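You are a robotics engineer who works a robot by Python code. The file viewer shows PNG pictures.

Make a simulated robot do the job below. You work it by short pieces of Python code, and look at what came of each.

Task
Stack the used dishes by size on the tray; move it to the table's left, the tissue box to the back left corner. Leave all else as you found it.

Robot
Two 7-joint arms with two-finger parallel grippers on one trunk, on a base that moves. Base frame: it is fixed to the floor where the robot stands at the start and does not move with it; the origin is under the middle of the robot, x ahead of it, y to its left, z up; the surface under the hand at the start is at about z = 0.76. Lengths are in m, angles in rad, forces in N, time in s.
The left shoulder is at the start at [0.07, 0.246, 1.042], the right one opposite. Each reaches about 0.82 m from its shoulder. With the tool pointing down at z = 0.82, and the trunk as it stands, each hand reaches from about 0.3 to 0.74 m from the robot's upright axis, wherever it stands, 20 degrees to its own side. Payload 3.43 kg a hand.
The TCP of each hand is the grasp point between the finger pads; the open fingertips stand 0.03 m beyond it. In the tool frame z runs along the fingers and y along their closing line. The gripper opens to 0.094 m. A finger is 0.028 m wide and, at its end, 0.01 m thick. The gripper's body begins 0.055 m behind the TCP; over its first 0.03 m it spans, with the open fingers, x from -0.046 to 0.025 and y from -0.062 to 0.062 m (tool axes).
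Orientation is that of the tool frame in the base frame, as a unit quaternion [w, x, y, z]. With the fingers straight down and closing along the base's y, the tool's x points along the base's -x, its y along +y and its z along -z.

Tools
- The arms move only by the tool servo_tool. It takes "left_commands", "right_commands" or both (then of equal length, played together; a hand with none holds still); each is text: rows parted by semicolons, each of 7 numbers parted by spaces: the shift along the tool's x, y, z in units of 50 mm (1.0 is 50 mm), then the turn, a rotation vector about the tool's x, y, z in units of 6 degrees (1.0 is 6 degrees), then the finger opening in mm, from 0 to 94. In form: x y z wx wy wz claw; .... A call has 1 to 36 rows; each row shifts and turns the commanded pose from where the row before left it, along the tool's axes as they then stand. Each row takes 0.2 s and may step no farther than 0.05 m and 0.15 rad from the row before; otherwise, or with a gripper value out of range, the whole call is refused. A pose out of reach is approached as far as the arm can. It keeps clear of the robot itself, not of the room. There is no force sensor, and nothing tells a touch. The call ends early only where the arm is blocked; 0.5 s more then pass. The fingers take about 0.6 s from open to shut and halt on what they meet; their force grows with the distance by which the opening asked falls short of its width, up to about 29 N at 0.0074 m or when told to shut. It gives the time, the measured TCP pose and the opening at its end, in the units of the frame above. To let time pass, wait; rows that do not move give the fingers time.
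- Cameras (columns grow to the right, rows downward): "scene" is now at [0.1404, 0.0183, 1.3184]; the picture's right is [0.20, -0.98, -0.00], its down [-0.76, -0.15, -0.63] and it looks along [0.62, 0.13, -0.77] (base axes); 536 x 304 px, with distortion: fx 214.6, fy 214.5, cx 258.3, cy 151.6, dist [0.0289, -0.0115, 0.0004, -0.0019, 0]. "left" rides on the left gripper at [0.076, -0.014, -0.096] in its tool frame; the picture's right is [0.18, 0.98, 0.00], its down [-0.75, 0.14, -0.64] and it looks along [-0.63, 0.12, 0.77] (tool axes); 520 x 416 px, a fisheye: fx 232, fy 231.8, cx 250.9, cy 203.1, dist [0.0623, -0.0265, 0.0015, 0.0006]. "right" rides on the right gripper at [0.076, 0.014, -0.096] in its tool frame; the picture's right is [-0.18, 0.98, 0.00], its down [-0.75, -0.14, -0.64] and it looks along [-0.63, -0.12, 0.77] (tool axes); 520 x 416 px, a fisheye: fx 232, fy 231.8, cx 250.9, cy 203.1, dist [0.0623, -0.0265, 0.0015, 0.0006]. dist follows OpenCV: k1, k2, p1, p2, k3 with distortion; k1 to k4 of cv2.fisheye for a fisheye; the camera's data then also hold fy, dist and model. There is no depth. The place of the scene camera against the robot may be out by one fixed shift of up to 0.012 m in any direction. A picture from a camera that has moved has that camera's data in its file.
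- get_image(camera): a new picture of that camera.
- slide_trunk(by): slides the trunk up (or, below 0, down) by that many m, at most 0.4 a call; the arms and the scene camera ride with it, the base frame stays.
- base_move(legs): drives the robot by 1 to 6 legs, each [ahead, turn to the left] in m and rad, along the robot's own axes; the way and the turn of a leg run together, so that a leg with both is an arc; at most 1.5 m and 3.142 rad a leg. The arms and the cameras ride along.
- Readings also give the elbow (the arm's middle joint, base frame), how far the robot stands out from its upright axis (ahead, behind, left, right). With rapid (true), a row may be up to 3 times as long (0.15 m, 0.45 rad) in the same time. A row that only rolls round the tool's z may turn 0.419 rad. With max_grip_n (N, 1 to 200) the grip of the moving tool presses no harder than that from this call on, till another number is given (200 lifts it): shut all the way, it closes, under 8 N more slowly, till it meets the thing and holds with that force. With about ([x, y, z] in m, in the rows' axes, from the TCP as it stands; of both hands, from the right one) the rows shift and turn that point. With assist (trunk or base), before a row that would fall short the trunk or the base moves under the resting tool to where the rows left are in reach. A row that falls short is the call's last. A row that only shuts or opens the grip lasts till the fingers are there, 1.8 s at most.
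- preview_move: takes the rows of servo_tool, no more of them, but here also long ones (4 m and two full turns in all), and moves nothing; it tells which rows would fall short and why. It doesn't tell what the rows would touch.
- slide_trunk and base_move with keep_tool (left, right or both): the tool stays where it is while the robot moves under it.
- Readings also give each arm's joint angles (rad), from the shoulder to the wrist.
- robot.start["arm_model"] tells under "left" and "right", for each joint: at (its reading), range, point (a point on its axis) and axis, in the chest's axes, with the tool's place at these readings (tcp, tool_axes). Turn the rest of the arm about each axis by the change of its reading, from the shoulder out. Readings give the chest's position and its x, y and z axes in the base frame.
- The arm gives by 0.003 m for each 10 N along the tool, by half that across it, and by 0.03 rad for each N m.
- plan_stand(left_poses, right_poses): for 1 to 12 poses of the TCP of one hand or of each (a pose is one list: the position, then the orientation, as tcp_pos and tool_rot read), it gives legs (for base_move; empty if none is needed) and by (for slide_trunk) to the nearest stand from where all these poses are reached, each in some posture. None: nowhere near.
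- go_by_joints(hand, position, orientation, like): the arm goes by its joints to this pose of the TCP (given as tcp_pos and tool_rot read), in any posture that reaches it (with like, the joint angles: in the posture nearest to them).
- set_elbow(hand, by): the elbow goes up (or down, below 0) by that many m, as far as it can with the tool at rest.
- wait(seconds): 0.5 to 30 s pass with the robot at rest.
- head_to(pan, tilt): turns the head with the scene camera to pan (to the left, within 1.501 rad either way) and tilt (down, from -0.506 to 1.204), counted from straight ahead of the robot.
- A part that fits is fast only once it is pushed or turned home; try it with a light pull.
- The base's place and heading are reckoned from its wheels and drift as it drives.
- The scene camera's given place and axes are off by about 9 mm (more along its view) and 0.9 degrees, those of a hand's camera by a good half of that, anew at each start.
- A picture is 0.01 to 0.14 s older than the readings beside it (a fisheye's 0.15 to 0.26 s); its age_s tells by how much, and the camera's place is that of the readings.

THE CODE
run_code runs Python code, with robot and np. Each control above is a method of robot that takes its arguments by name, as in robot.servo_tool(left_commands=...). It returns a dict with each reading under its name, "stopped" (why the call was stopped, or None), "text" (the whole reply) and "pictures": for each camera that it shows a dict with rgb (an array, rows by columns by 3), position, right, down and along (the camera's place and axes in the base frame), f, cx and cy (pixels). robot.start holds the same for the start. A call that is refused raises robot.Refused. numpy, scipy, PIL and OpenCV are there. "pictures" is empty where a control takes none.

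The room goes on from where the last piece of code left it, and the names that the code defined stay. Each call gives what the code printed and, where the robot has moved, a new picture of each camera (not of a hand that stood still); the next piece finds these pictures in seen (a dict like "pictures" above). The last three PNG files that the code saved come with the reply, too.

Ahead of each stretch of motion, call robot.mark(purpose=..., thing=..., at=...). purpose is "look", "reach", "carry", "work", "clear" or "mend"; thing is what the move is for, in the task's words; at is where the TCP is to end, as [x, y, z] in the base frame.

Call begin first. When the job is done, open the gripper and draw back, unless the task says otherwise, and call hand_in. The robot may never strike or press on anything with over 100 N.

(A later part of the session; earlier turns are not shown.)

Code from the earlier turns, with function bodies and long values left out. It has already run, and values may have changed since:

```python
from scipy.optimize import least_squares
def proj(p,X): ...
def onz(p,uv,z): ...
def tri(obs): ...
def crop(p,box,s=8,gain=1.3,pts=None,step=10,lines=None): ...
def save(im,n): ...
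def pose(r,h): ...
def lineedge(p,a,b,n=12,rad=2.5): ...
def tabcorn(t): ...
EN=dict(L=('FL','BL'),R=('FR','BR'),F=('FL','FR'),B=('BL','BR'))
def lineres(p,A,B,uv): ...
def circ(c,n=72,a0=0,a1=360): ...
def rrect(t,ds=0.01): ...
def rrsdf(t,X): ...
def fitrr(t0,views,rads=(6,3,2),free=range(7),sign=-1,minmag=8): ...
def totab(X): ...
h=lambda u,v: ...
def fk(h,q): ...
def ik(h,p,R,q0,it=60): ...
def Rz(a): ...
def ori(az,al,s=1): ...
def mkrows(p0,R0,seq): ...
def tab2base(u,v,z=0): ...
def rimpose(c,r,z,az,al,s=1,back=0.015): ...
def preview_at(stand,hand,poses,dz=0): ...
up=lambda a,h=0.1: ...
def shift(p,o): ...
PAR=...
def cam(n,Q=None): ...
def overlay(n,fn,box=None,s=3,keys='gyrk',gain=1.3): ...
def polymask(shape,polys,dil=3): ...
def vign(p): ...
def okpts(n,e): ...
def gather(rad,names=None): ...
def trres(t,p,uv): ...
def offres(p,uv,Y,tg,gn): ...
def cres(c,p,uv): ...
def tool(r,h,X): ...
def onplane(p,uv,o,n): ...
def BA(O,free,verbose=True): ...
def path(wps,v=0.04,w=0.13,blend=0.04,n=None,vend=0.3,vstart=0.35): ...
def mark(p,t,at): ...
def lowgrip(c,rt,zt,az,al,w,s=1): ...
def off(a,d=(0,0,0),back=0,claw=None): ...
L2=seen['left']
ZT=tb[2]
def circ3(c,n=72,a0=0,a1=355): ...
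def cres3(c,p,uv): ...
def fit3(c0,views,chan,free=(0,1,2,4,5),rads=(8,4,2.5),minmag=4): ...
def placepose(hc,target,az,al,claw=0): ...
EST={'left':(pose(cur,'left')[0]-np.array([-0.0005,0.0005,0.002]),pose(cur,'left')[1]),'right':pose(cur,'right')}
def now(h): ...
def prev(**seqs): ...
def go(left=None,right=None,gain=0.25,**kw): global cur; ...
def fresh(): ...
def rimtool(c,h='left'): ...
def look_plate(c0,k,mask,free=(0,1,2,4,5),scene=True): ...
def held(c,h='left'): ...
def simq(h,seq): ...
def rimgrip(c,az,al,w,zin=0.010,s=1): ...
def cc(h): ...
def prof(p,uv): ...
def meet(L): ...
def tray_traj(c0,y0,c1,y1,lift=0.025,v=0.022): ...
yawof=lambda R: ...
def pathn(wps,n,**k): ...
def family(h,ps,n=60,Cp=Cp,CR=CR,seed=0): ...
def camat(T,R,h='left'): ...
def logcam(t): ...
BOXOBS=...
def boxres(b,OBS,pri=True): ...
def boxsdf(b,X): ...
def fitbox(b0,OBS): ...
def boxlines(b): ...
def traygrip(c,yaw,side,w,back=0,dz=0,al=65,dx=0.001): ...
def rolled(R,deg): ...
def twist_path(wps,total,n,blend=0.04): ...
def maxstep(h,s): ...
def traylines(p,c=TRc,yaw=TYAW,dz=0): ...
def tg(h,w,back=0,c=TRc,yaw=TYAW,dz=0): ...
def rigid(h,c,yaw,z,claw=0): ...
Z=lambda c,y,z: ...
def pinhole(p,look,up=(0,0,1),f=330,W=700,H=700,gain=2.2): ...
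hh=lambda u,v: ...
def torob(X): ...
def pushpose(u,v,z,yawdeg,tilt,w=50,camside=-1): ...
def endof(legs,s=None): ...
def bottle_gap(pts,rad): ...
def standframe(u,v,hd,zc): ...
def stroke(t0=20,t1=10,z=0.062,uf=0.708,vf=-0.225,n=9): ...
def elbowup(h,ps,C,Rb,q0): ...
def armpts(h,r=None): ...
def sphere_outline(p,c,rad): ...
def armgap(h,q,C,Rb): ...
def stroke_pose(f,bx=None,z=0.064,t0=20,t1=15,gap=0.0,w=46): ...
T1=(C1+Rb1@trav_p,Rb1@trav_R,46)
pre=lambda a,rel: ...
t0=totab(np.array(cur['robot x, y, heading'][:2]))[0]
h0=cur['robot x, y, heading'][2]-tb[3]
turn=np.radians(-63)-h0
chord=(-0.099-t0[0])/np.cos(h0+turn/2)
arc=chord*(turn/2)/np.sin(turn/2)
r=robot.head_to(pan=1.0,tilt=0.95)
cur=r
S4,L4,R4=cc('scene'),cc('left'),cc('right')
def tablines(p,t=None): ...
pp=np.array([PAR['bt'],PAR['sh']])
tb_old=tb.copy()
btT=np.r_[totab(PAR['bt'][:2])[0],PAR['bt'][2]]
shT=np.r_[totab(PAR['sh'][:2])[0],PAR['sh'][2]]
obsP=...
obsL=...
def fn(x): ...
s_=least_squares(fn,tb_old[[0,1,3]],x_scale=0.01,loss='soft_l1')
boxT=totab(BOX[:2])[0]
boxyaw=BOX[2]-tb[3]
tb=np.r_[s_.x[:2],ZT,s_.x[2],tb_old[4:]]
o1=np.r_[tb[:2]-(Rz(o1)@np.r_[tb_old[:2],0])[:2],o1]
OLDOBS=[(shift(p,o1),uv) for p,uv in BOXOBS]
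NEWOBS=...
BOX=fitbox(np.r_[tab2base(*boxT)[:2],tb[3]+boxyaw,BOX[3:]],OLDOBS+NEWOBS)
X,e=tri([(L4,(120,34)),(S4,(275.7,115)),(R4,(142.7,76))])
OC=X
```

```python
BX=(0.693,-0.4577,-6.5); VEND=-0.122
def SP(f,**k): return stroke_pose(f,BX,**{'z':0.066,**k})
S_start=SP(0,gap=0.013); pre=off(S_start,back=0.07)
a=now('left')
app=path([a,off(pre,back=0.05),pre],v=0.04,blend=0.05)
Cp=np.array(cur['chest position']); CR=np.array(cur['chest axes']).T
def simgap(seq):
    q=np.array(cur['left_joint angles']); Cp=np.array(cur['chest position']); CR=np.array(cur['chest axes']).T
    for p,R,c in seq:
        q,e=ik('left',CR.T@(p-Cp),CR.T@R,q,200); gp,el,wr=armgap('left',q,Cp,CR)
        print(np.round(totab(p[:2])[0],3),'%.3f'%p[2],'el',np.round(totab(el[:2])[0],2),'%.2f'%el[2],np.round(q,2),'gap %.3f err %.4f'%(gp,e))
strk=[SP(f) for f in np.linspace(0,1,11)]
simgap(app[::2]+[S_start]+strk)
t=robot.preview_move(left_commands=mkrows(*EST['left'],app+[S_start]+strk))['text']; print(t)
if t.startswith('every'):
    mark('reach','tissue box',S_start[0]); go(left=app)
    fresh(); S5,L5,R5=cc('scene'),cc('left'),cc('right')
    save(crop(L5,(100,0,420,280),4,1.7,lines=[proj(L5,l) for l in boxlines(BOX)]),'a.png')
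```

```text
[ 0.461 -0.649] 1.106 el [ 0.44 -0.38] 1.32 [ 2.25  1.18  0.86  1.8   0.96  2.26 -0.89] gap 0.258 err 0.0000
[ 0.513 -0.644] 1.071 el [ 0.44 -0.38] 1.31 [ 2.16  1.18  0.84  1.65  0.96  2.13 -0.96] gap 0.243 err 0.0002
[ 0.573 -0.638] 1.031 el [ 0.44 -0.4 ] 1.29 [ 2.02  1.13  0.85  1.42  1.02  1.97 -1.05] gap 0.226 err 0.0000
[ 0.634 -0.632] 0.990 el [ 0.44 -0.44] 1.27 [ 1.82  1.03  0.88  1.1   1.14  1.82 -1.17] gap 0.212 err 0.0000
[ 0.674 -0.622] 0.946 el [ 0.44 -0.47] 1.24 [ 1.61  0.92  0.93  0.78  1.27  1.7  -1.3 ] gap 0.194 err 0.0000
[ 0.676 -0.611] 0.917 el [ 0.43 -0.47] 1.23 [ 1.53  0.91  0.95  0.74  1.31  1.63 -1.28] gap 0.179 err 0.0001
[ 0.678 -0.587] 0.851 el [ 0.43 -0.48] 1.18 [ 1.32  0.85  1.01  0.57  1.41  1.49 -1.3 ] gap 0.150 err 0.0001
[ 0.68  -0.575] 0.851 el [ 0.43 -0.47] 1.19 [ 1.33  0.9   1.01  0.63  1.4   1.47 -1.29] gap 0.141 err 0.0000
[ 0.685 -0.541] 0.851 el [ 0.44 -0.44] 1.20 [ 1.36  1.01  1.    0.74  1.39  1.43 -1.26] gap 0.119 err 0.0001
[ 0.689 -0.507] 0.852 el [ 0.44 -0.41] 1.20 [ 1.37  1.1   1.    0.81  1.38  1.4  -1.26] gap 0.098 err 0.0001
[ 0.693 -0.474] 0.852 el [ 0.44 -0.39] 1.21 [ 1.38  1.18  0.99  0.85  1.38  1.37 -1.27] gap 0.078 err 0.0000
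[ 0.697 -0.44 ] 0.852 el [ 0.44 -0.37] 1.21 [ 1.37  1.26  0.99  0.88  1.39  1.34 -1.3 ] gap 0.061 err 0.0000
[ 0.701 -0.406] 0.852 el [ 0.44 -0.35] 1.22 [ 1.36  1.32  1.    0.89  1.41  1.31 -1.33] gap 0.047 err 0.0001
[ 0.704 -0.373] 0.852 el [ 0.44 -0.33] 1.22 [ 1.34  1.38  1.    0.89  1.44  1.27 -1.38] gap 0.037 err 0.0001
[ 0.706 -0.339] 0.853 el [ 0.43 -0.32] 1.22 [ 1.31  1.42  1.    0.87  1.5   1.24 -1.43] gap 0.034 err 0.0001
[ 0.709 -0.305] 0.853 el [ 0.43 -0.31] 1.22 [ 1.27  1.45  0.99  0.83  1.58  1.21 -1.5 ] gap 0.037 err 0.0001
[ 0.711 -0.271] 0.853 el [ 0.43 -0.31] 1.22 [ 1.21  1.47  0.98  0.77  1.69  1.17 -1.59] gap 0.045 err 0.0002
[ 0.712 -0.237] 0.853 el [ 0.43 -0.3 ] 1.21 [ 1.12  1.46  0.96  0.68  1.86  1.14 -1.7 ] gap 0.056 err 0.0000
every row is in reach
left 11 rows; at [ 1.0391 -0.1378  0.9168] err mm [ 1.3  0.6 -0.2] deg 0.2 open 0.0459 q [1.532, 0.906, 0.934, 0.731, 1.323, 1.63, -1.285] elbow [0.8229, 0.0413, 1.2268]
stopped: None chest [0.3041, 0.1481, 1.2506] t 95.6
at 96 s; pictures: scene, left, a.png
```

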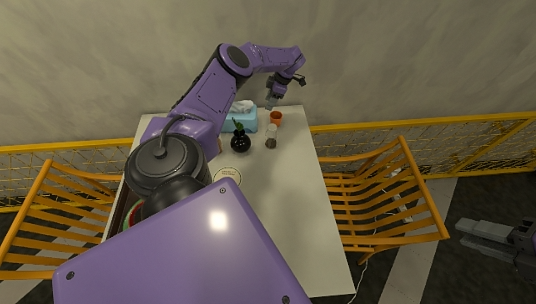

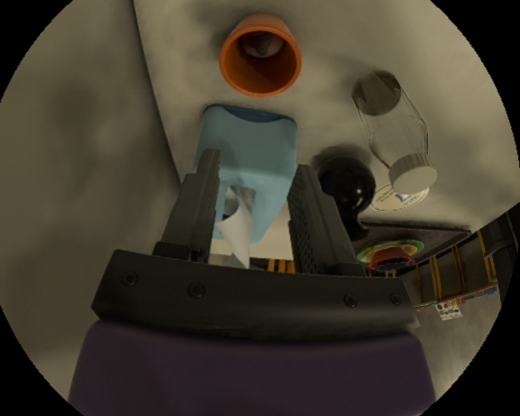

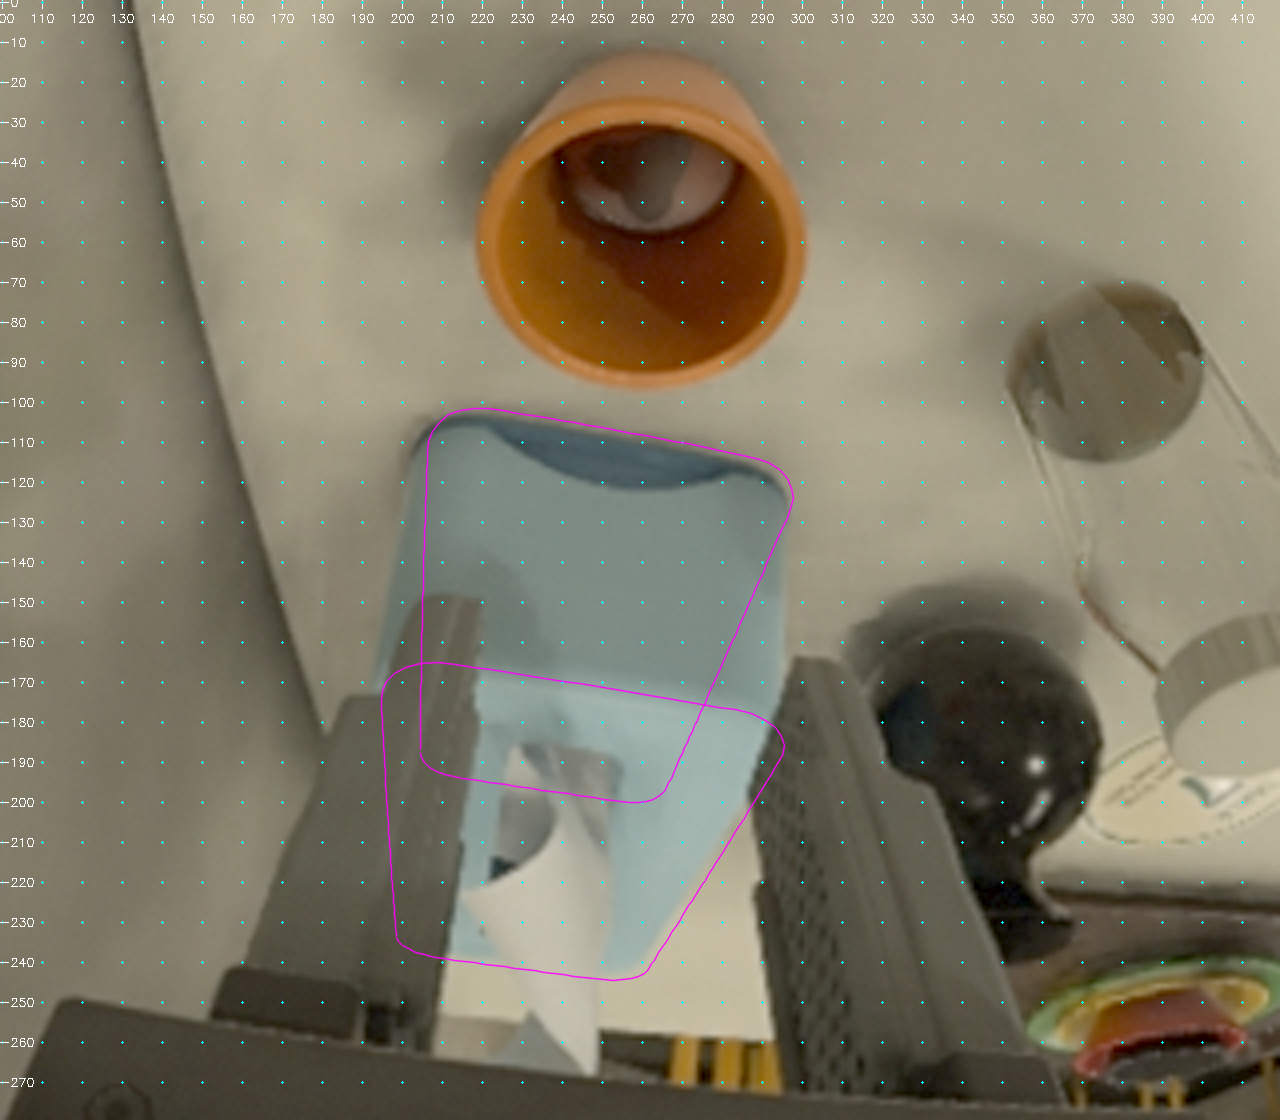

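```python
ims=[robot.get_image(camera='left')['pictures']['left']['rgb'].astype(float) for i in range(4)]
La=dict(L5); La['rgb']=np.mean(ims,0).astype(np.uint8)
save(np.hstack([crop(La,(225,15,295,75),13,2.0),crop(L4,(110,10,150,44),22.94,2.0)[:780]]),'a.png')
print(La['rgb'][44,263],La['rgb'][50,250],La['rgb'][45,277],La['rgb'][38,248],La['rgb'][70,280],La['rgb'][75,240],La['rgb'][18,260])
print('cam',totab(L5['position'][:2]),L5['position'][2])
for z in(0.765,0.775,0.785,0.80):
    X=onz(L5,[(238,40),(262,57),(284,40)],z); print(z,totab(X).ravel())
X=onz(L5,[(218.5,61),(260,96.5),(301,61),(260,24)],0.818); print(totab(X).ravel())
```

```text
[31 20 11] [47 30 20] [61 36 23] [15  1  0] [40  8  0] [75 31  0] [99 62 36]
cam [[ 0.6813 -0.7148]] 0.9765726704419957
0.765 [ 0.7024 -0.6337  0.6798 -0.6183  0.6622 -0.6379]
0.775 [ 0.7014 -0.6375  0.6799 -0.6229  0.6631 -0.6415]
0.785 [ 0.7004 -0.6413  0.6799 -0.6275  0.664  -0.6452]
0.8 [ 0.6989 -0.6471  0.68   -0.6343  0.6653 -0.6506]
[ 0.7106 -0.637   0.6786 -0.6084  0.6529 -0.6432  0.6836 -0.6667]
at 96 s; pictures: a.png
```

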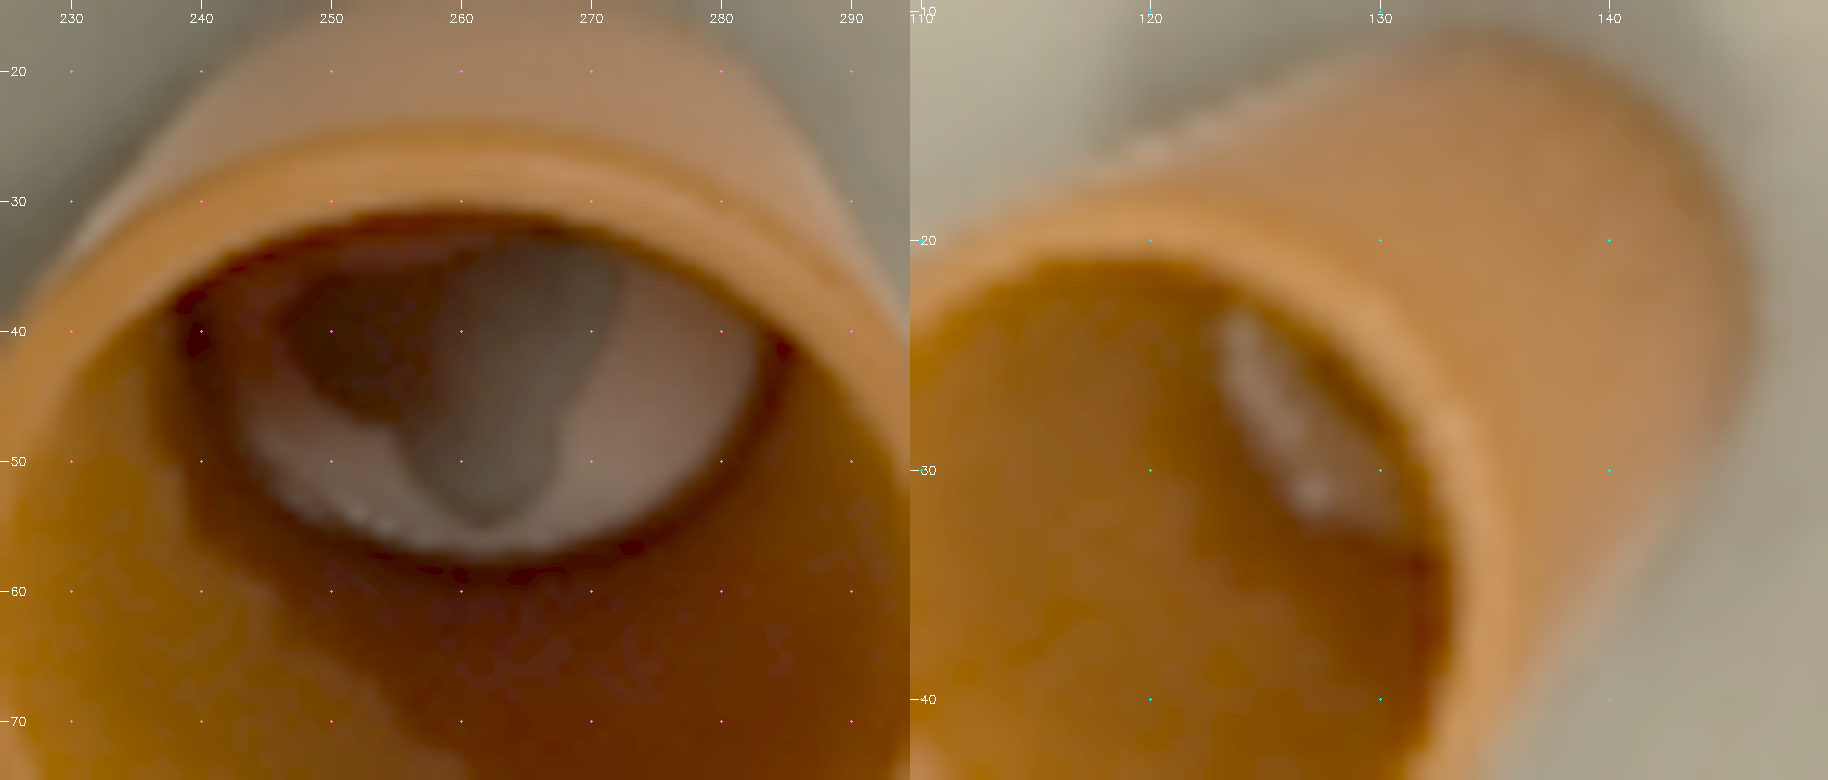

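```python
mO=polymask((416,520),[[(205,148),(222,149),(212,262),(295,268),(288,195),(297,163),(310,165),(335,198),(365,280),(405,280),(440,415),(60,415),(110,250),(152,243),(185,173)]])|vign(L2)
s_=least_squares(lambda c:np.concatenate([cres(c,L5,np.array([(218.5,61),(230,85),(260,96.5),(290,85),(301,61),(292,39),(260,24),(229,38)],float)),cres(c,L4,np.array([(104.5,33),(109,45),(121,50.5),(132,46),(136,36),(119,18),(109,22)],float)),cres(c,S4,np.array([(269.6,115),(275.7,110.3),(281.8,115)],float))]),np.r_[OC[:2],0.817,0.028],x_scale=0.01)
OCc=s_.x; print(OCc,totab(OCc[:2]),np.round(s_.fun,1))
STK=tab2base(0.262+0.002,-0.178+0.0093)
save(crop(L4,(235,140,400,230),8,1.7,lines=[proj(L4,circ([*STK[:2],z,r])) for z,r in((0.782,0.097),(0.82,0.0446))]+traylines(L4,tab2base(0.262,-0.178)[:2],np.degrees(tb[3]))[:1]),'a.png')
def down(az,tilt=0):
    """fingers down, camera side (tool x) toward table azimuth az; fingers lean away from the camera by tilt"""
    d=Rz(tb[3]+np.radians(az))@[1,0,0]; t=np.radians(tilt); z=-d*np.sin(t)+np.array([0,0,-np.cos(t)]); x=d*np.cos(t)-np.array([0,0,np.sin(t)])
    return np.c_[x,np.cross(z,x),z]
Op=(np.r_[OCc[:2],OCc[2]+0.0295-0.0125],down(-96),76)
W=lambda u,v,z,az:(tab2base(u,v,z),down(az),0)
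Od=(np.r_[STK[:2],0.781+(Op[0][2]-ZT)],down(-10),0)
car=path([Op,W(0.672,-0.642,0.955,-96),W(0.52,-0.64,0.955,-85),W(0.385,-0.45,0.92,-55),W(0.30,-0.21,0.92,-16),off(Od,(0,0,0.05))],v=0.04,blend=0.06)
ap=path([now('left'),off(Op,(0,0,0.04)),Op],v=0.025,w=0.1,blend=0.03)
print(len(ap),len(car)); print(robot.preview_move(left_commands=mkrows(*EST['left'],ap+car+[Od]))['text']); simgap(ap[1::2]+car+[Od])
```

```text
[ 1.0391 -0.1649  0.8175  0.0274] [[ 0.6814 -0.637 ]] [ 0.4  0.1 -0.3 -0.6  0.2  0.   0.6 -1.1  0.   0.8  0.7  0.3  0.2  0.1 -0.1 -0.7 -0.   0. ]
8 23
left hand would fall short: row 24, 25 (row 24: joint 4 at its end (1 is at the shoulder); short by 0.021 m and 0.052 rad; another posture of the arm reaches the last pose; with assist the robot looks for a place from which the rows are in reach)
[ 0.677 -0.618] 0.906 el [ 0.44 -0.47] 1.22 [ 1.5   0.93  1.    0.73  1.38  1.54 -1.28] gap 0.170 err 0.0000
[ 0.68  -0.631] 0.884 el [ 0.44 -0.46] 1.21 [ 1.41  0.97  1.12  0.71  1.52  1.38 -1.29] gap 0.151 err 0.0002
[ 0.681 -0.637] 0.853 el [ 0.43 -0.46] 1.19 [ 1.29  0.92  1.19  0.6   1.64  1.29 -1.35] gap 0.138 err 0.0003
[ 0.681 -0.637] 0.834 el [ 0.42 -0.48] 1.17 [ 1.22  0.85  1.22  0.47  1.69  1.28 -1.4 ] gap 0.139 err 0.0001
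[ 0.68  -0.638] 0.848 el [ 0.43 -0.47] 1.18 [ 1.27  0.9   1.19  0.58  1.65  1.29 -1.35] gap 0.138 err 0.0000
[ 0.678 -0.639] 0.876 el [ 0.44 -0.45] 1.20 [ 1.37  0.99  1.16  0.72  1.58  1.31 -1.29] gap 0.143 err 0.0001
[ 0.674 -0.64 ] 0.914 el [ 0.44 -0.43] 1.23 [ 1.5   1.07  1.12  0.87  1.5   1.38 -1.24] gap 0.154 err 0.0001
[ 0.658 -0.641] 0.940 el [ 0.44 -0.41] 1.24 [ 1.61  1.15  1.09  1.04  1.41  1.43 -1.14] gap 0.162 err 0.0001
[ 0.631 -0.641] 0.953 el [ 0.44 -0.38] 1.25 [ 1.69  1.23  1.08  1.23  1.33  1.45 -1.01] gap 0.164 err 0.0001
[ 0.593 -0.641] 0.955 el [ 0.44 -0.36] 1.25 [ 1.73  1.31  1.07  1.43  1.24  1.46 -0.83] gap 0.162 err 0.0001
[ 0.554 -0.638] 0.955 el [ 0.44 -0.34] 1.25 [ 1.76  1.38  1.06  1.6   1.17  1.48 -0.66] gap 0.160 err 0.0000
[ 0.521 -0.625] 0.952 el [ 0.43 -0.32] 1.25 [ 1.77  1.46  1.05  1.76  1.1   1.49 -0.51] gap 0.155 err 0.0000
[ 0.494 -0.602] 0.948 el [ 0.42 -0.29] 1.24 [ 1.77  1.56  1.04  1.91  1.02  1.5  -0.38] gap 0.148 err 0.0000
[ 0.471 -0.571] 0.942 el [ 0.41 -0.26] 1.23 [ 1.77  1.7   1.04  2.04  0.94  1.52 -0.28] gap 0.140 err 0.0000
[ 0.448 -0.539] 0.936 el [ 0.38 -0.23] 1.23 [ 1.74  1.83  1.03  2.16  0.87  1.53 -0.19] gap 0.137 err 0.0000
[ 0.425 -0.507] 0.930 el [ 0.36 -0.19] 1.22 [ 1.71  1.97  1.02  2.27  0.8   1.53 -0.12] gap 0.138 err 0.0000
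[ 0.404 -0.475] 0.925 el [ 0.32 -0.17] 1.22 [ 1.66  2.11  1.01  2.37  0.74  1.52 -0.06] gap 0.130 err 0.0000
[ 0.385 -0.44 ] 0.922 el [ 0.28 -0.14] 1.23 [ 1.61  2.27  1.    2.44  0.69  1.49 -0.03] gap 0.127 err 0.0000
[ 0.369 -0.404] 0.920 el [ 0.24 -0.12] 1.24 [ 1.54  2.42  1.    2.48  0.69  1.43 -0.02] gap 0.126 err 0.0036
[ 0.356 -0.367] 0.920 el [ 0.24 -0.13] 1.30 [1.25 2.46 1.1  2.48 0.86 1.14 0.13] gap 0.125 err 0.0114
[ 0.342 -0.33 ] 0.920 el [ 0.24 -0.14] 1.36 [0.98 2.5  1.14 2.48 1.01 0.85 0.26] gap 0.139 err 0.0137
[ 0.329 -0.292] 0.920 el [ 0.26 -0.18] 1.41 [0.67 2.51 1.17 2.48 1.12 0.5  0.45] gap 0.164 err 0.0104
[ 0.316 -0.255] 0.920 el [ 0.26 -0.21] 1.44 [0.52 2.53 1.11 2.48 1.11 0.27 0.63] gap 0.196 err 0.0017
[ 0.302 -0.219] 0.919 el [ 0.27 -0.22] 1.44 [0.45 2.52 1.01 2.44 1.12 0.11 0.73] gap 0.225 err 0.0001
[ 0.285 -0.193] 0.913 el [ 0.26 -0.21] 1.44 [0.49 2.52 0.88 2.39 1.11 0.06 0.74] gap 0.250 err 0.0001
[ 0.271 -0.177] 0.907 el [ 0.25 -0.19] 1.43 [0.55 2.53 0.79 2.36 1.09 0.04 0.73] gap 0.268 err 0.0000
[ 0.264 -0.169] 0.903 el [ 0.25 -0.19] 1.43 [0.58 2.54 0.74 2.34 1.09 0.03 0.73] gap 0.279 err 0.0000
[ 0.264 -0.169] 0.853 el [ 0.22 -0.15] 1.38 [0.89 2.54 0.6  2.23 0.88 0.21 0.75] gap 0.269 err 0.0003
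at 96 s; pictures: scene, a.png
```

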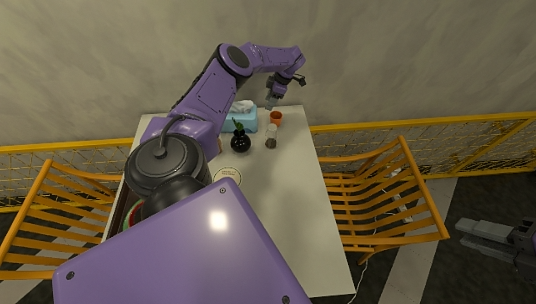

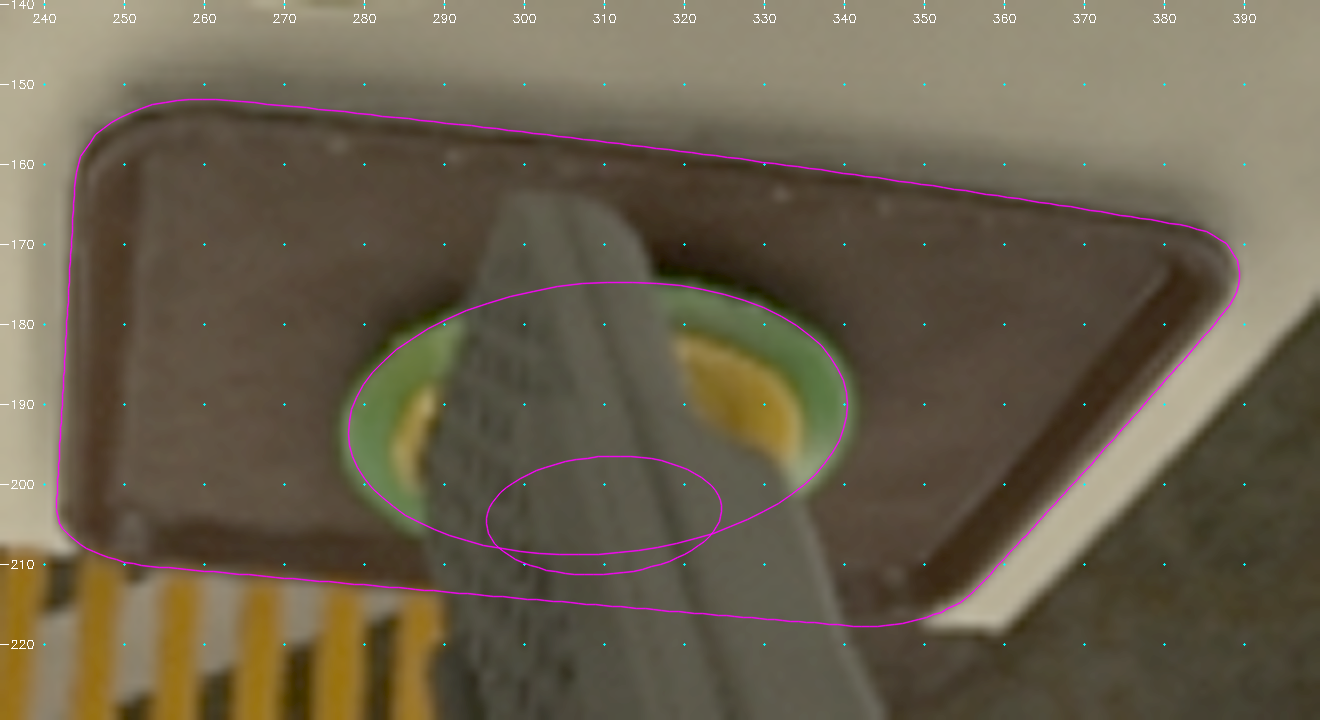

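```python
OBST=[(0.552,-0.363,0.034,0.95),(0.552,-0.363,0.016,1.035),(0.546,-0.476,0.045,0.88),(0.565,-0.46,0.04,0.94),(0.558,-0.607,0.029,0.885)]
def handpts(p,R,w,cup=False):
    L=[[x,s*(w/2000+t),z] for s in(1,-1) for x in(-0.014,0.014) for t,z in((0.01,0.03),(0.017,0),(0.017,-0.055))]+[[x,y,z] for x in(-0.025,0.025) for y in(-0.05,0,0.05) for z in(-0.055,-0.105)]+[[-0.046,y,-0.055] for y in(-0.02,0.02)]+[[x,y,z] for x,z in((0.076,-0.085),(0.108,-0.105),(0.09,-0.135)) for y in(-0.03,0.002)]
    if cup: L+=[[r*np.cos(a),r*np.sin(a),z] for r,z in((0.03,0.017),(0.023,0.073)) for a in np.arange(0,6.28,0.5)]
    return p+np.array(L)@R.T
def obsgap(X):
    t=totab(X[:,:2]); return min(np.hypot(np.maximum(np.hypot(t[:,0]-u,t[:,1]-v)-r,0),np.maximum(X[:,2]-z,0)).min() for u,v,r,z in OBST)
Od=(np.r_[STK[:2],0.781+(Op[0][2]-ZT)],down(-25),0)
car=path([Op,W(0.66,-0.665,0.955,-96),W(0.50,-0.66,0.945,-90),W(0.425,-0.47,0.895,-70),W(0.385,-0.30,0.895,-45),W(0.30,-0.20,0.905,-28),off(Od,(0,0,0.05))],v=0.04,blend=0.06)
print(len(car),robot.preview_move(left_commands=mkrows(*EST['left'],ap+car+[Od]))['text']); simgap(ap[1::2]+car+[Od])
print('hand gap',np.round([obsgap(handpts(p,R,58,True)) for p,R,c in car],3))
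print('cup base z',np.round([p[2]-0.073 for p,R,c in car],3))
print('approach gap',np.round([obsgap(handpts(p,R,c)) for p,R,c in ap],3),np.round([boxsdf(BOX,handpts(p,R,c)).min() for p,R,c in ap],3))
```

```text
24 every row is in reach
[ 0.677 -0.618] 0.906 el [ 0.44 -0.47] 1.22 [ 1.5   0.93  1.    0.73  1.38  1.54 -1.28] gap 0.170 err 0.0000
[ 0.68  -0.631] 0.884 el [ 0.44 -0.46] 1.21 [ 1.41  0.97  1.12  0.71  1.52  1.38 -1.29] gap 0.151 err 0.0002
[ 0.681 -0.637] 0.853 el [ 0.43 -0.46] 1.19 [ 1.29  0.92  1.19  0.6   1.64  1.29 -1.35] gap 0.138 err 0.0003
[ 0.681 -0.637] 0.834 el [ 0.42 -0.48] 1.17 [ 1.22  0.85  1.22  0.47  1.69  1.28 -1.4 ] gap 0.139 err 0.0001
[ 0.679 -0.64 ] 0.848 el [ 0.43 -0.47] 1.18 [ 1.27  0.9   1.19  0.57  1.65  1.29 -1.35] gap 0.139 err 0.0000
[ 0.674 -0.646] 0.874 el [ 0.44 -0.45] 1.20 [ 1.37  0.97  1.16  0.72  1.58  1.31 -1.28] gap 0.146 err 0.0001
[ 0.667 -0.655] 0.911 el [ 0.44 -0.44] 1.22 [ 1.5   1.03  1.12  0.86  1.5   1.37 -1.21] gap 0.160 err 0.0001
[ 0.651 -0.661] 0.937 el [ 0.44 -0.42] 1.24 [ 1.6   1.1   1.1   1.01  1.42  1.42 -1.13] gap 0.169 err 0.0001
[ 0.624 -0.663] 0.950 el [ 0.44 -0.4 ] 1.25 [ 1.67  1.17  1.08  1.19  1.35  1.44 -1.01] gap 0.173 err 0.0001
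[ 0.588 -0.663] 0.950 el [ 0.44 -0.38] 1.25 [ 1.71  1.24  1.07  1.38  1.28  1.44 -0.85] gap 0.170 err 0.0000
[ 0.549 -0.661] 0.948 el [ 0.44 -0.36] 1.25 [ 1.73  1.3   1.06  1.56  1.21  1.44 -0.7 ] gap 0.168 err 0.0000
[ 0.516 -0.651] 0.944 el [ 0.44 -0.35] 1.25 [ 1.74  1.36  1.05  1.71  1.14  1.44 -0.56] gap 0.164 err 0.0000
[ 0.492 -0.63 ] 0.937 el [ 0.43 -0.32] 1.25 [ 1.75  1.45  1.03  1.84  1.08  1.44 -0.45] gap 0.155 err 0.0000
[ 0.476 -0.598] 0.929 el [ 0.42 -0.29] 1.24 [ 1.74  1.57  1.01  1.95  1.01  1.44 -0.38] gap 0.143 err 0.0000
[ 0.462 -0.563] 0.919 el [ 0.41 -0.26] 1.23 [ 1.73  1.7   1.    2.05  0.94  1.44 -0.32] gap 0.131 err 0.0000
[ 0.448 -0.527] 0.910 el [ 0.38 -0.22] 1.23 [ 1.7   1.83  0.98  2.14  0.87  1.43 -0.28] gap 0.123 err 0.0000
[ 0.434 -0.491] 0.902 el [ 0.36 -0.19] 1.23 [ 1.66  1.97  0.97  2.21  0.81  1.41 -0.25] gap 0.111 err 0.0000
[ 0.423 -0.455] 0.897 el [ 0.32 -0.17] 1.23 [ 1.62  2.11  0.97  2.27  0.77  1.39 -0.24] gap 0.094 err 0.0000
[ 0.413 -0.417] 0.895 el [ 0.29 -0.14] 1.23 [ 1.58  2.26  0.97  2.31  0.75  1.36 -0.24] gap 0.085 err 0.0000
[ 0.404 -0.379] 0.895 el [ 0.25 -0.13] 1.24 [ 1.54  2.41  0.98  2.34  0.76  1.33 -0.25] gap 0.085 err 0.0000
[ 0.394 -0.341] 0.895 el [ 0.25 -0.13] 1.30 [ 1.24  2.42  1.08  2.35  0.93  1.04 -0.09] gap 0.094 err 0.0001
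[ 0.38  -0.306] 0.896 el [ 0.26 -0.15] 1.36 [0.93 2.42 1.14 2.36 1.08 0.74 0.07] gap 0.115 err 0.0001
[ 0.361 -0.273] 0.898 el [ 0.23 -0.15] 1.37 [0.92 2.52 1.06 2.37 1.11 0.67 0.06] gap 0.145 err 0.0001
[ 0.336 -0.243] 0.901 el [ 0.25 -0.18] 1.41 [0.71 2.51 1.03 2.38 1.19 0.4  0.21] gap 0.180 err 0.0001
[ 0.311 -0.213] 0.904 el [ 0.26 -0.19] 1.42 [0.58 2.51 0.96 2.38 1.21 0.2  0.33] gap 0.216 err 0.0002
[ 0.289 -0.191] 0.904 el [ 0.26 -0.2 ] 1.43 [0.55 2.51 0.86 2.36 1.18 0.09 0.4 ] gap 0.246 err 0.0002
[ 0.273 -0.176] 0.904 el [ 0.25 -0.19] 1.43 [0.58 2.53 0.78 2.35 1.16 0.06 0.4 ] gap 0.267 err 0.0000
[ 0.264 -0.169] 0.903 el [ 0.25 -0.19] 1.43 [0.58 2.53 0.74 2.34 1.1  0.02 0.46] gap 0.278 err 0.0003
[ 0.264 -0.169] 0.853 el [ 0.22 -0.15] 1.38 [0.89 2.53 0.6  2.23 0.87 0.21 0.5 ] gap 0.269 err 0.0001
hand gap [0.048 0.046 0.049 0.043 0.036 0.011 0.004 0.009 0.018 0.019 0.038 0.025 0.027 0.039 0.065 0.059 0.062 0.059 0.084 0.118 0.154 0.183 0.204 0.215]
cup base z [0.775 0.801 0.838 0.864 0.877 0.877 0.875 0.871 0.864 0.856 0.846 0.837 0.829 0.824 0.822 0.822 0.822 0.823 0.825 0.828 0.831 0.831 0.831 0.83 ]
approach gap [0.054 0.051 0.047 0.043 0.042 0.042 0.042 0.042] [0.059 0.057 0.06  0.066 0.071 0.071 0.064 0.059]
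at 96 s; pictures: scene
```

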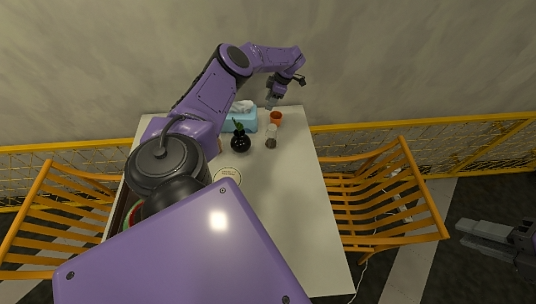

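```python
def cuppose(c,zrim,az,tilt,w=0,zin=0.0155):
    R=down(az,tilt); return np.r_[c[:2],zrim]-zin*R[:,2],R,w
def plan_cup(az0,az1,tilt,show=True):
    Wp=lambda u,v,z,f:cuppose(tab2base(u,v),z,az0+(az1-az0)*f,tilt)
    Op=cuppose(OCc,OCc[2],az0,tilt,76); Od=cuppose(STK,0.781+OCc[2]-ZT,az1,tilt)
    car=path([off(Op,claw=0),Wp(0.675,-0.645,0.975,0),Wp(0.49,-0.62,0.972,0.25),Wp(0.38,-0.45,0.90,0.55),Wp(0.30,-0.24,0.905,0.92),off(Od,(0,0,0.052))],v=0.04,blend=0.05)
    ap=path([now('left'),off(Op,back=0.045),Op],v=0.025,w=0.12,blend=0.02)
    print(len(ap),len(car),robot.preview_move(left_commands=mkrows(*EST['left'],ap[::2]+car+[Od]))['text'])
    if show: simgap(ap[1::3]+car[::2]+[Od])
    cup=lambda p,R:np.array([p+R[:,2]*0.0155+[r*np.cos(a),r*np.sin(a),z] for r,z in((0.03,0),(0.023,-0.056)) for a in np.arange(0,6.28,0.4)])
    print('gap',np.round([obsgap(np.r_[handpts(p,R,58),cup(p,R)]) for p,R,c in car],3))
    print('approach gap',np.round([obsgap(handpts(p,R,c)) for p,R,c in ap],3),np.round([boxsdf(BOX,handpts(p,R,c)).min() for p,R,c in ap],3))
    return Op,Od,ap,car
res_=plan_cup(-135,-5,20)
```

```text
10 25 every row is in reach
[ 0.674 -0.618] 0.909 el [ 0.43 -0.47] 1.23 [ 1.53  0.91  0.94  0.77  1.31  1.57 -1.33] gap 0.180 err 0.0000
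[ 0.67  -0.639] 0.887 el [ 0.43 -0.47] 1.22 [ 1.51  0.91  0.94  0.86  1.27  1.41 -1.47] gap 0.178 err 0.0000
[ 0.673 -0.646] 0.851 el [ 0.43 -0.48] 1.20 [ 1.41  0.87  0.97  0.8   1.3   1.26 -1.59] gap 0.168 err 0.0001
[ 0.677 -0.641] 0.846 el [ 0.43 -0.48] 1.20 [ 1.39  0.86  0.98  0.77  1.32  1.25 -1.61] gap 0.165 err 0.0000
[ 0.674 -0.645] 0.913 el [ 0.44 -0.46] 1.24 [ 1.61  0.97  0.91  0.98  1.21  1.39 -1.61] gap 0.183 err 0.0000
[ 0.658 -0.646] 0.978 el [ 0.44 -0.43] 1.27 [ 1.84  1.05  0.85  1.16  1.1   1.57 -1.59] gap 0.207 err 0.0000
[ 0.591 -0.638] 0.988 el [ 0.44 -0.4 ] 1.28 [ 1.96  1.14  0.8   1.45  1.    1.73 -1.28] gap 0.209 err 0.0001
[ 0.514 -0.626] 0.986 el [ 0.44 -0.38] 1.28 [ 2.01  1.22  0.8   1.71  0.96  1.85 -0.93] gap 0.205 err 0.0000
[ 0.461 -0.581] 0.968 el [ 0.44 -0.33] 1.26 [ 2.03  1.4   0.78  1.93  0.9   1.91 -0.63] gap 0.179 err 0.0001
[ 0.422 -0.518] 0.941 el [ 0.41 -0.26] 1.23 [ 2.02  1.67  0.74  2.12  0.75  1.97 -0.44] gap 0.146 err 0.0000
[ 0.385 -0.455] 0.919 el [ 0.35 -0.2 ] 1.19 [ 1.95  2.    0.75  2.26  0.58  2.02 -0.33] gap 0.134 err 0.0003
[ 0.359 -0.39 ] 0.916 el [ 0.27 -0.14] 1.19 [ 1.83  2.33  0.85  2.36  0.5   2.05 -0.31] gap 0.106 err 0.0000
[ 0.335 -0.325] 0.918 el [ 0.22 -0.12] 1.25 [ 1.48  2.5   1.01  2.4   0.77  1.72 -0.11] gap 0.101 err 0.0000
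[ 0.311 -0.26 ] 0.919 el [ 0.23 -0.15] 1.37 [0.93 2.53 1.12 2.37 1.27 1.1  0.11] gap 0.133 err 0.0000
[ 0.284 -0.199] 0.910 el [ 0.24 -0.17] 1.41 [0.73 2.53 0.99 2.28 1.59 0.77 0.04] gap 0.187 err 0.0000
[ 0.269 -0.169] 0.903 el [ 0.24 -0.17] 1.40 [ 0.73  2.52  0.89  2.21  1.71  0.69 -0.05] gap 0.218 err 0.0001
[ 0.269 -0.169] 0.851 el [ 0.28 -0.16] 1.36 [0.84 2.35 0.76 2.1  1.67 0.58 0.08] gap 0.208 err 0.0001
gap [0.032 0.045 0.052 0.066 0.062 0.045 0.033 0.032 0.03  0.032 0.051 0.057 0.056 0.063 0.08  0.08  0.066 0.072 0.061 0.071 0.096 0.128 0.161 0.185
 0.198]
approach gap [0.053 0.048 0.042 0.038 0.035 0.034 0.035 0.032 0.031 0.032] [0.059 0.057 0.054 0.053 0.052 0.053 0.051 0.047 0.042 0.04 ]
at 96 s; pictures: scene
```

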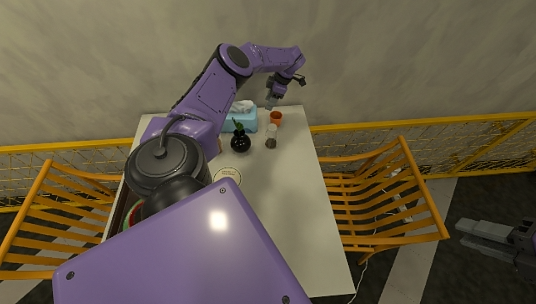

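```python
def cuppose(c,zrim,az,tilt,w=0,zin=0.017):
    R=down(az,tilt); return np.r_[c[:2],zrim]-zin*R[:,2],R,w
Op=cuppose(OCc,OCc[2],-135,20,76)
ap=path([now('left'),off(Op,back=0.045),Op],v=0.025,w=0.12,blend=0.02)
mark('reach','orange cup (used dish)',Op[0])
go(left=ap)
fresh(); pL=cc('left')
mW=polymask((416,520),[[(180,143),(198,145),(180,258),(322,272),(305,195),(318,167),(332,170),(355,200),(392,268),(410,280),(440,415),(60,415),(100,240),(120,235),(160,168)]])|vign(L2)
O2=fit3(np.r_[OCc,0,0],[(pL,mW)],(1,0,-1),free=(0,1,2),rads=(7,5,3)); print(O2[:3]-OCc[:3],held(O2))
save(crop(pL,(100,40,420,290),4,1.7,lines=[proj(pL,circ3(O2))]),'a.png')
```

```text
left 10 rows; at [ 1.0357 -0.1672  0.8323] err mm [ 1.3  1.  -1.1] deg 0.2 open 0.076 q [1.335, 0.82, 0.986, 0.696, 1.356, 1.227, -1.635] elbow [0.809, 0.0221, 1.1867]
stopped: None chest [0.3042, 0.1479, 1.2506] t 98.2
fit [ 1.0487 -0.1591  0.8112  0.0274  0.      0.    ] med 0.46 [72]
[ 0.0096  0.0058 -0.0063] (array([-0.008 , -0.0008,  0.0263]), array([-0.342 ,  0.0009, -0.9397]))
at 98 s; pictures: scene, left, a.png
```

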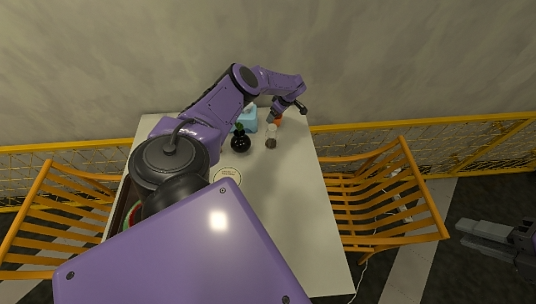

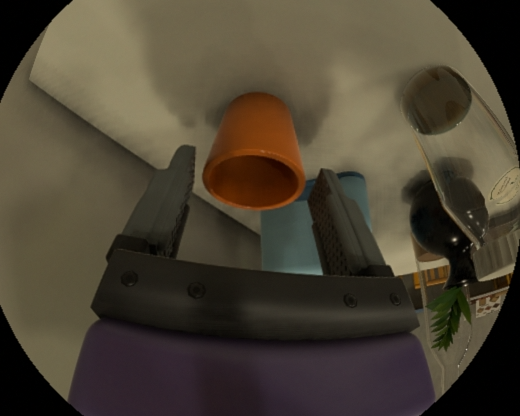

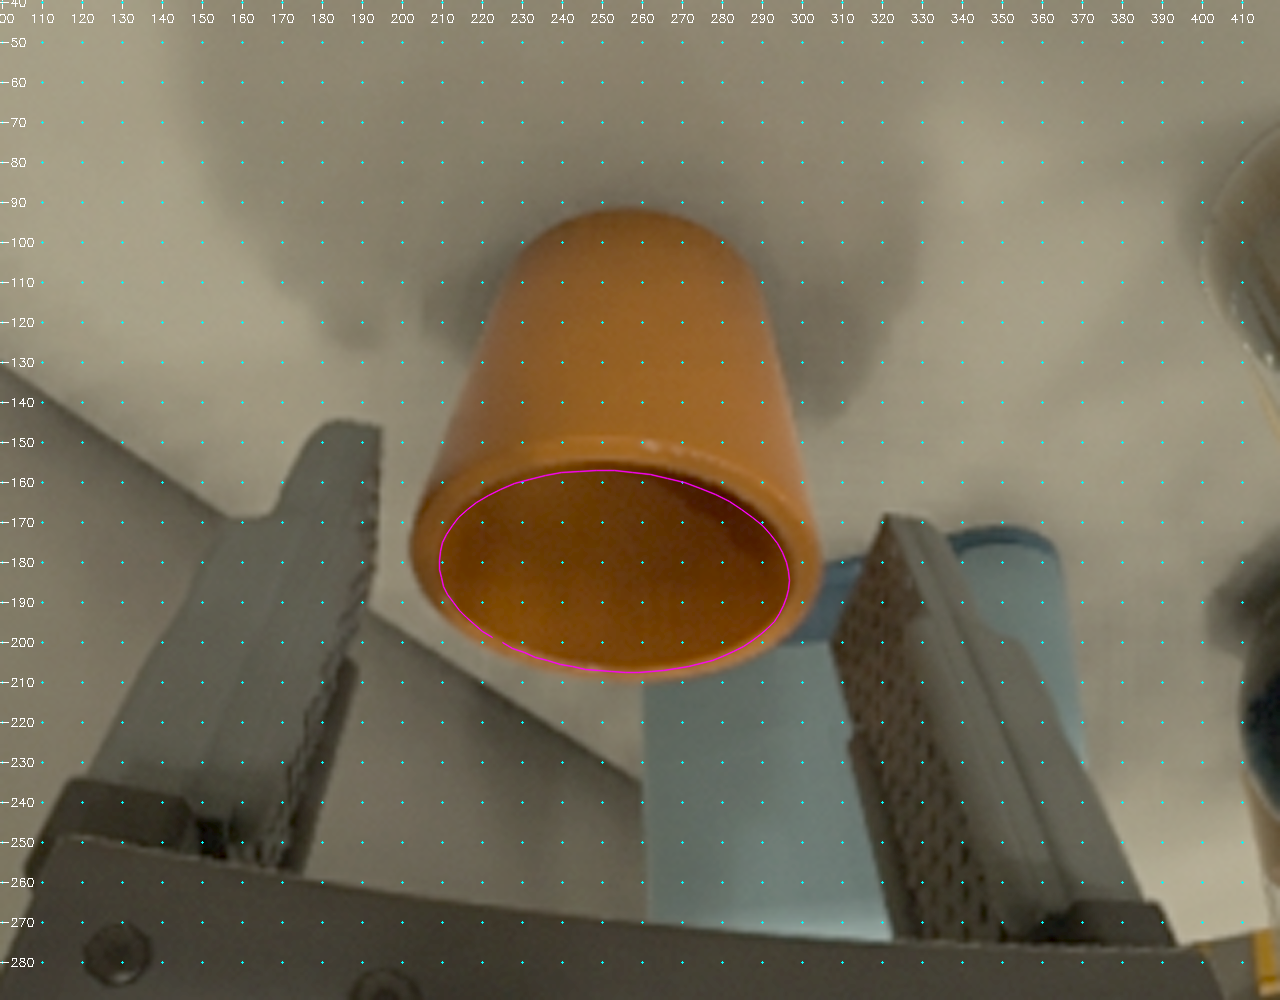

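```python
uvO=np.array([(202,177),(209,193),(228,205),(255,210),(282,205),(299,194),(305,182),(297,164),(275,152.5),(250,148.5),(225,152),(208,163)],float)
s_=least_squares(lambda c:cres(np.r_[c,0.0274],pL,uvO),OCc[:3],x_scale=0.01); print(s_.x-OCc[:3],np.round(s_.fun,1)); oc=held(np.r_[s_.x,0.0274,0,0])[0]; print(oc)
assert np.abs(oc-[0,0,0.017]).max()<0.004
T,R,_=now('left'); T2=T+R@[oc[0]*0.7,oc[1]*0.7,0]
go(left=[(T2,R,64),(T2,R,48),(T2,R,45),(T2,R,45)])
print(cur['left_opening'])
fresh(); pL=cc('left'); LO=pL
save(crop(pL,(100,40,420,290),4,1.7),'a.png')
```

```text
[ 0.0021 -0.0012 -0.0008] [ 0.4  0.3  0.2 -0.  -1.1 -0.7  0.9  0.9 -0.5 -0.7 -0.2 -0.1]
[-0.0004 -0.0022  0.0176]
left 4 rows; at [ 1.0335 -0.168   0.8323] err mm [-2.3  1.1 -0.9] deg 0.3 open 0.0574 q [1.337, 0.819, 0.984, 0.7, 1.349, 1.223, -1.623] elbow [0.8114, 0.0218, 1.1834]
stopped: None chest [0.304, 0.148, 1.2506] t 99.3
0.0574
at 99 s; pictures: scene, left, a.png
```

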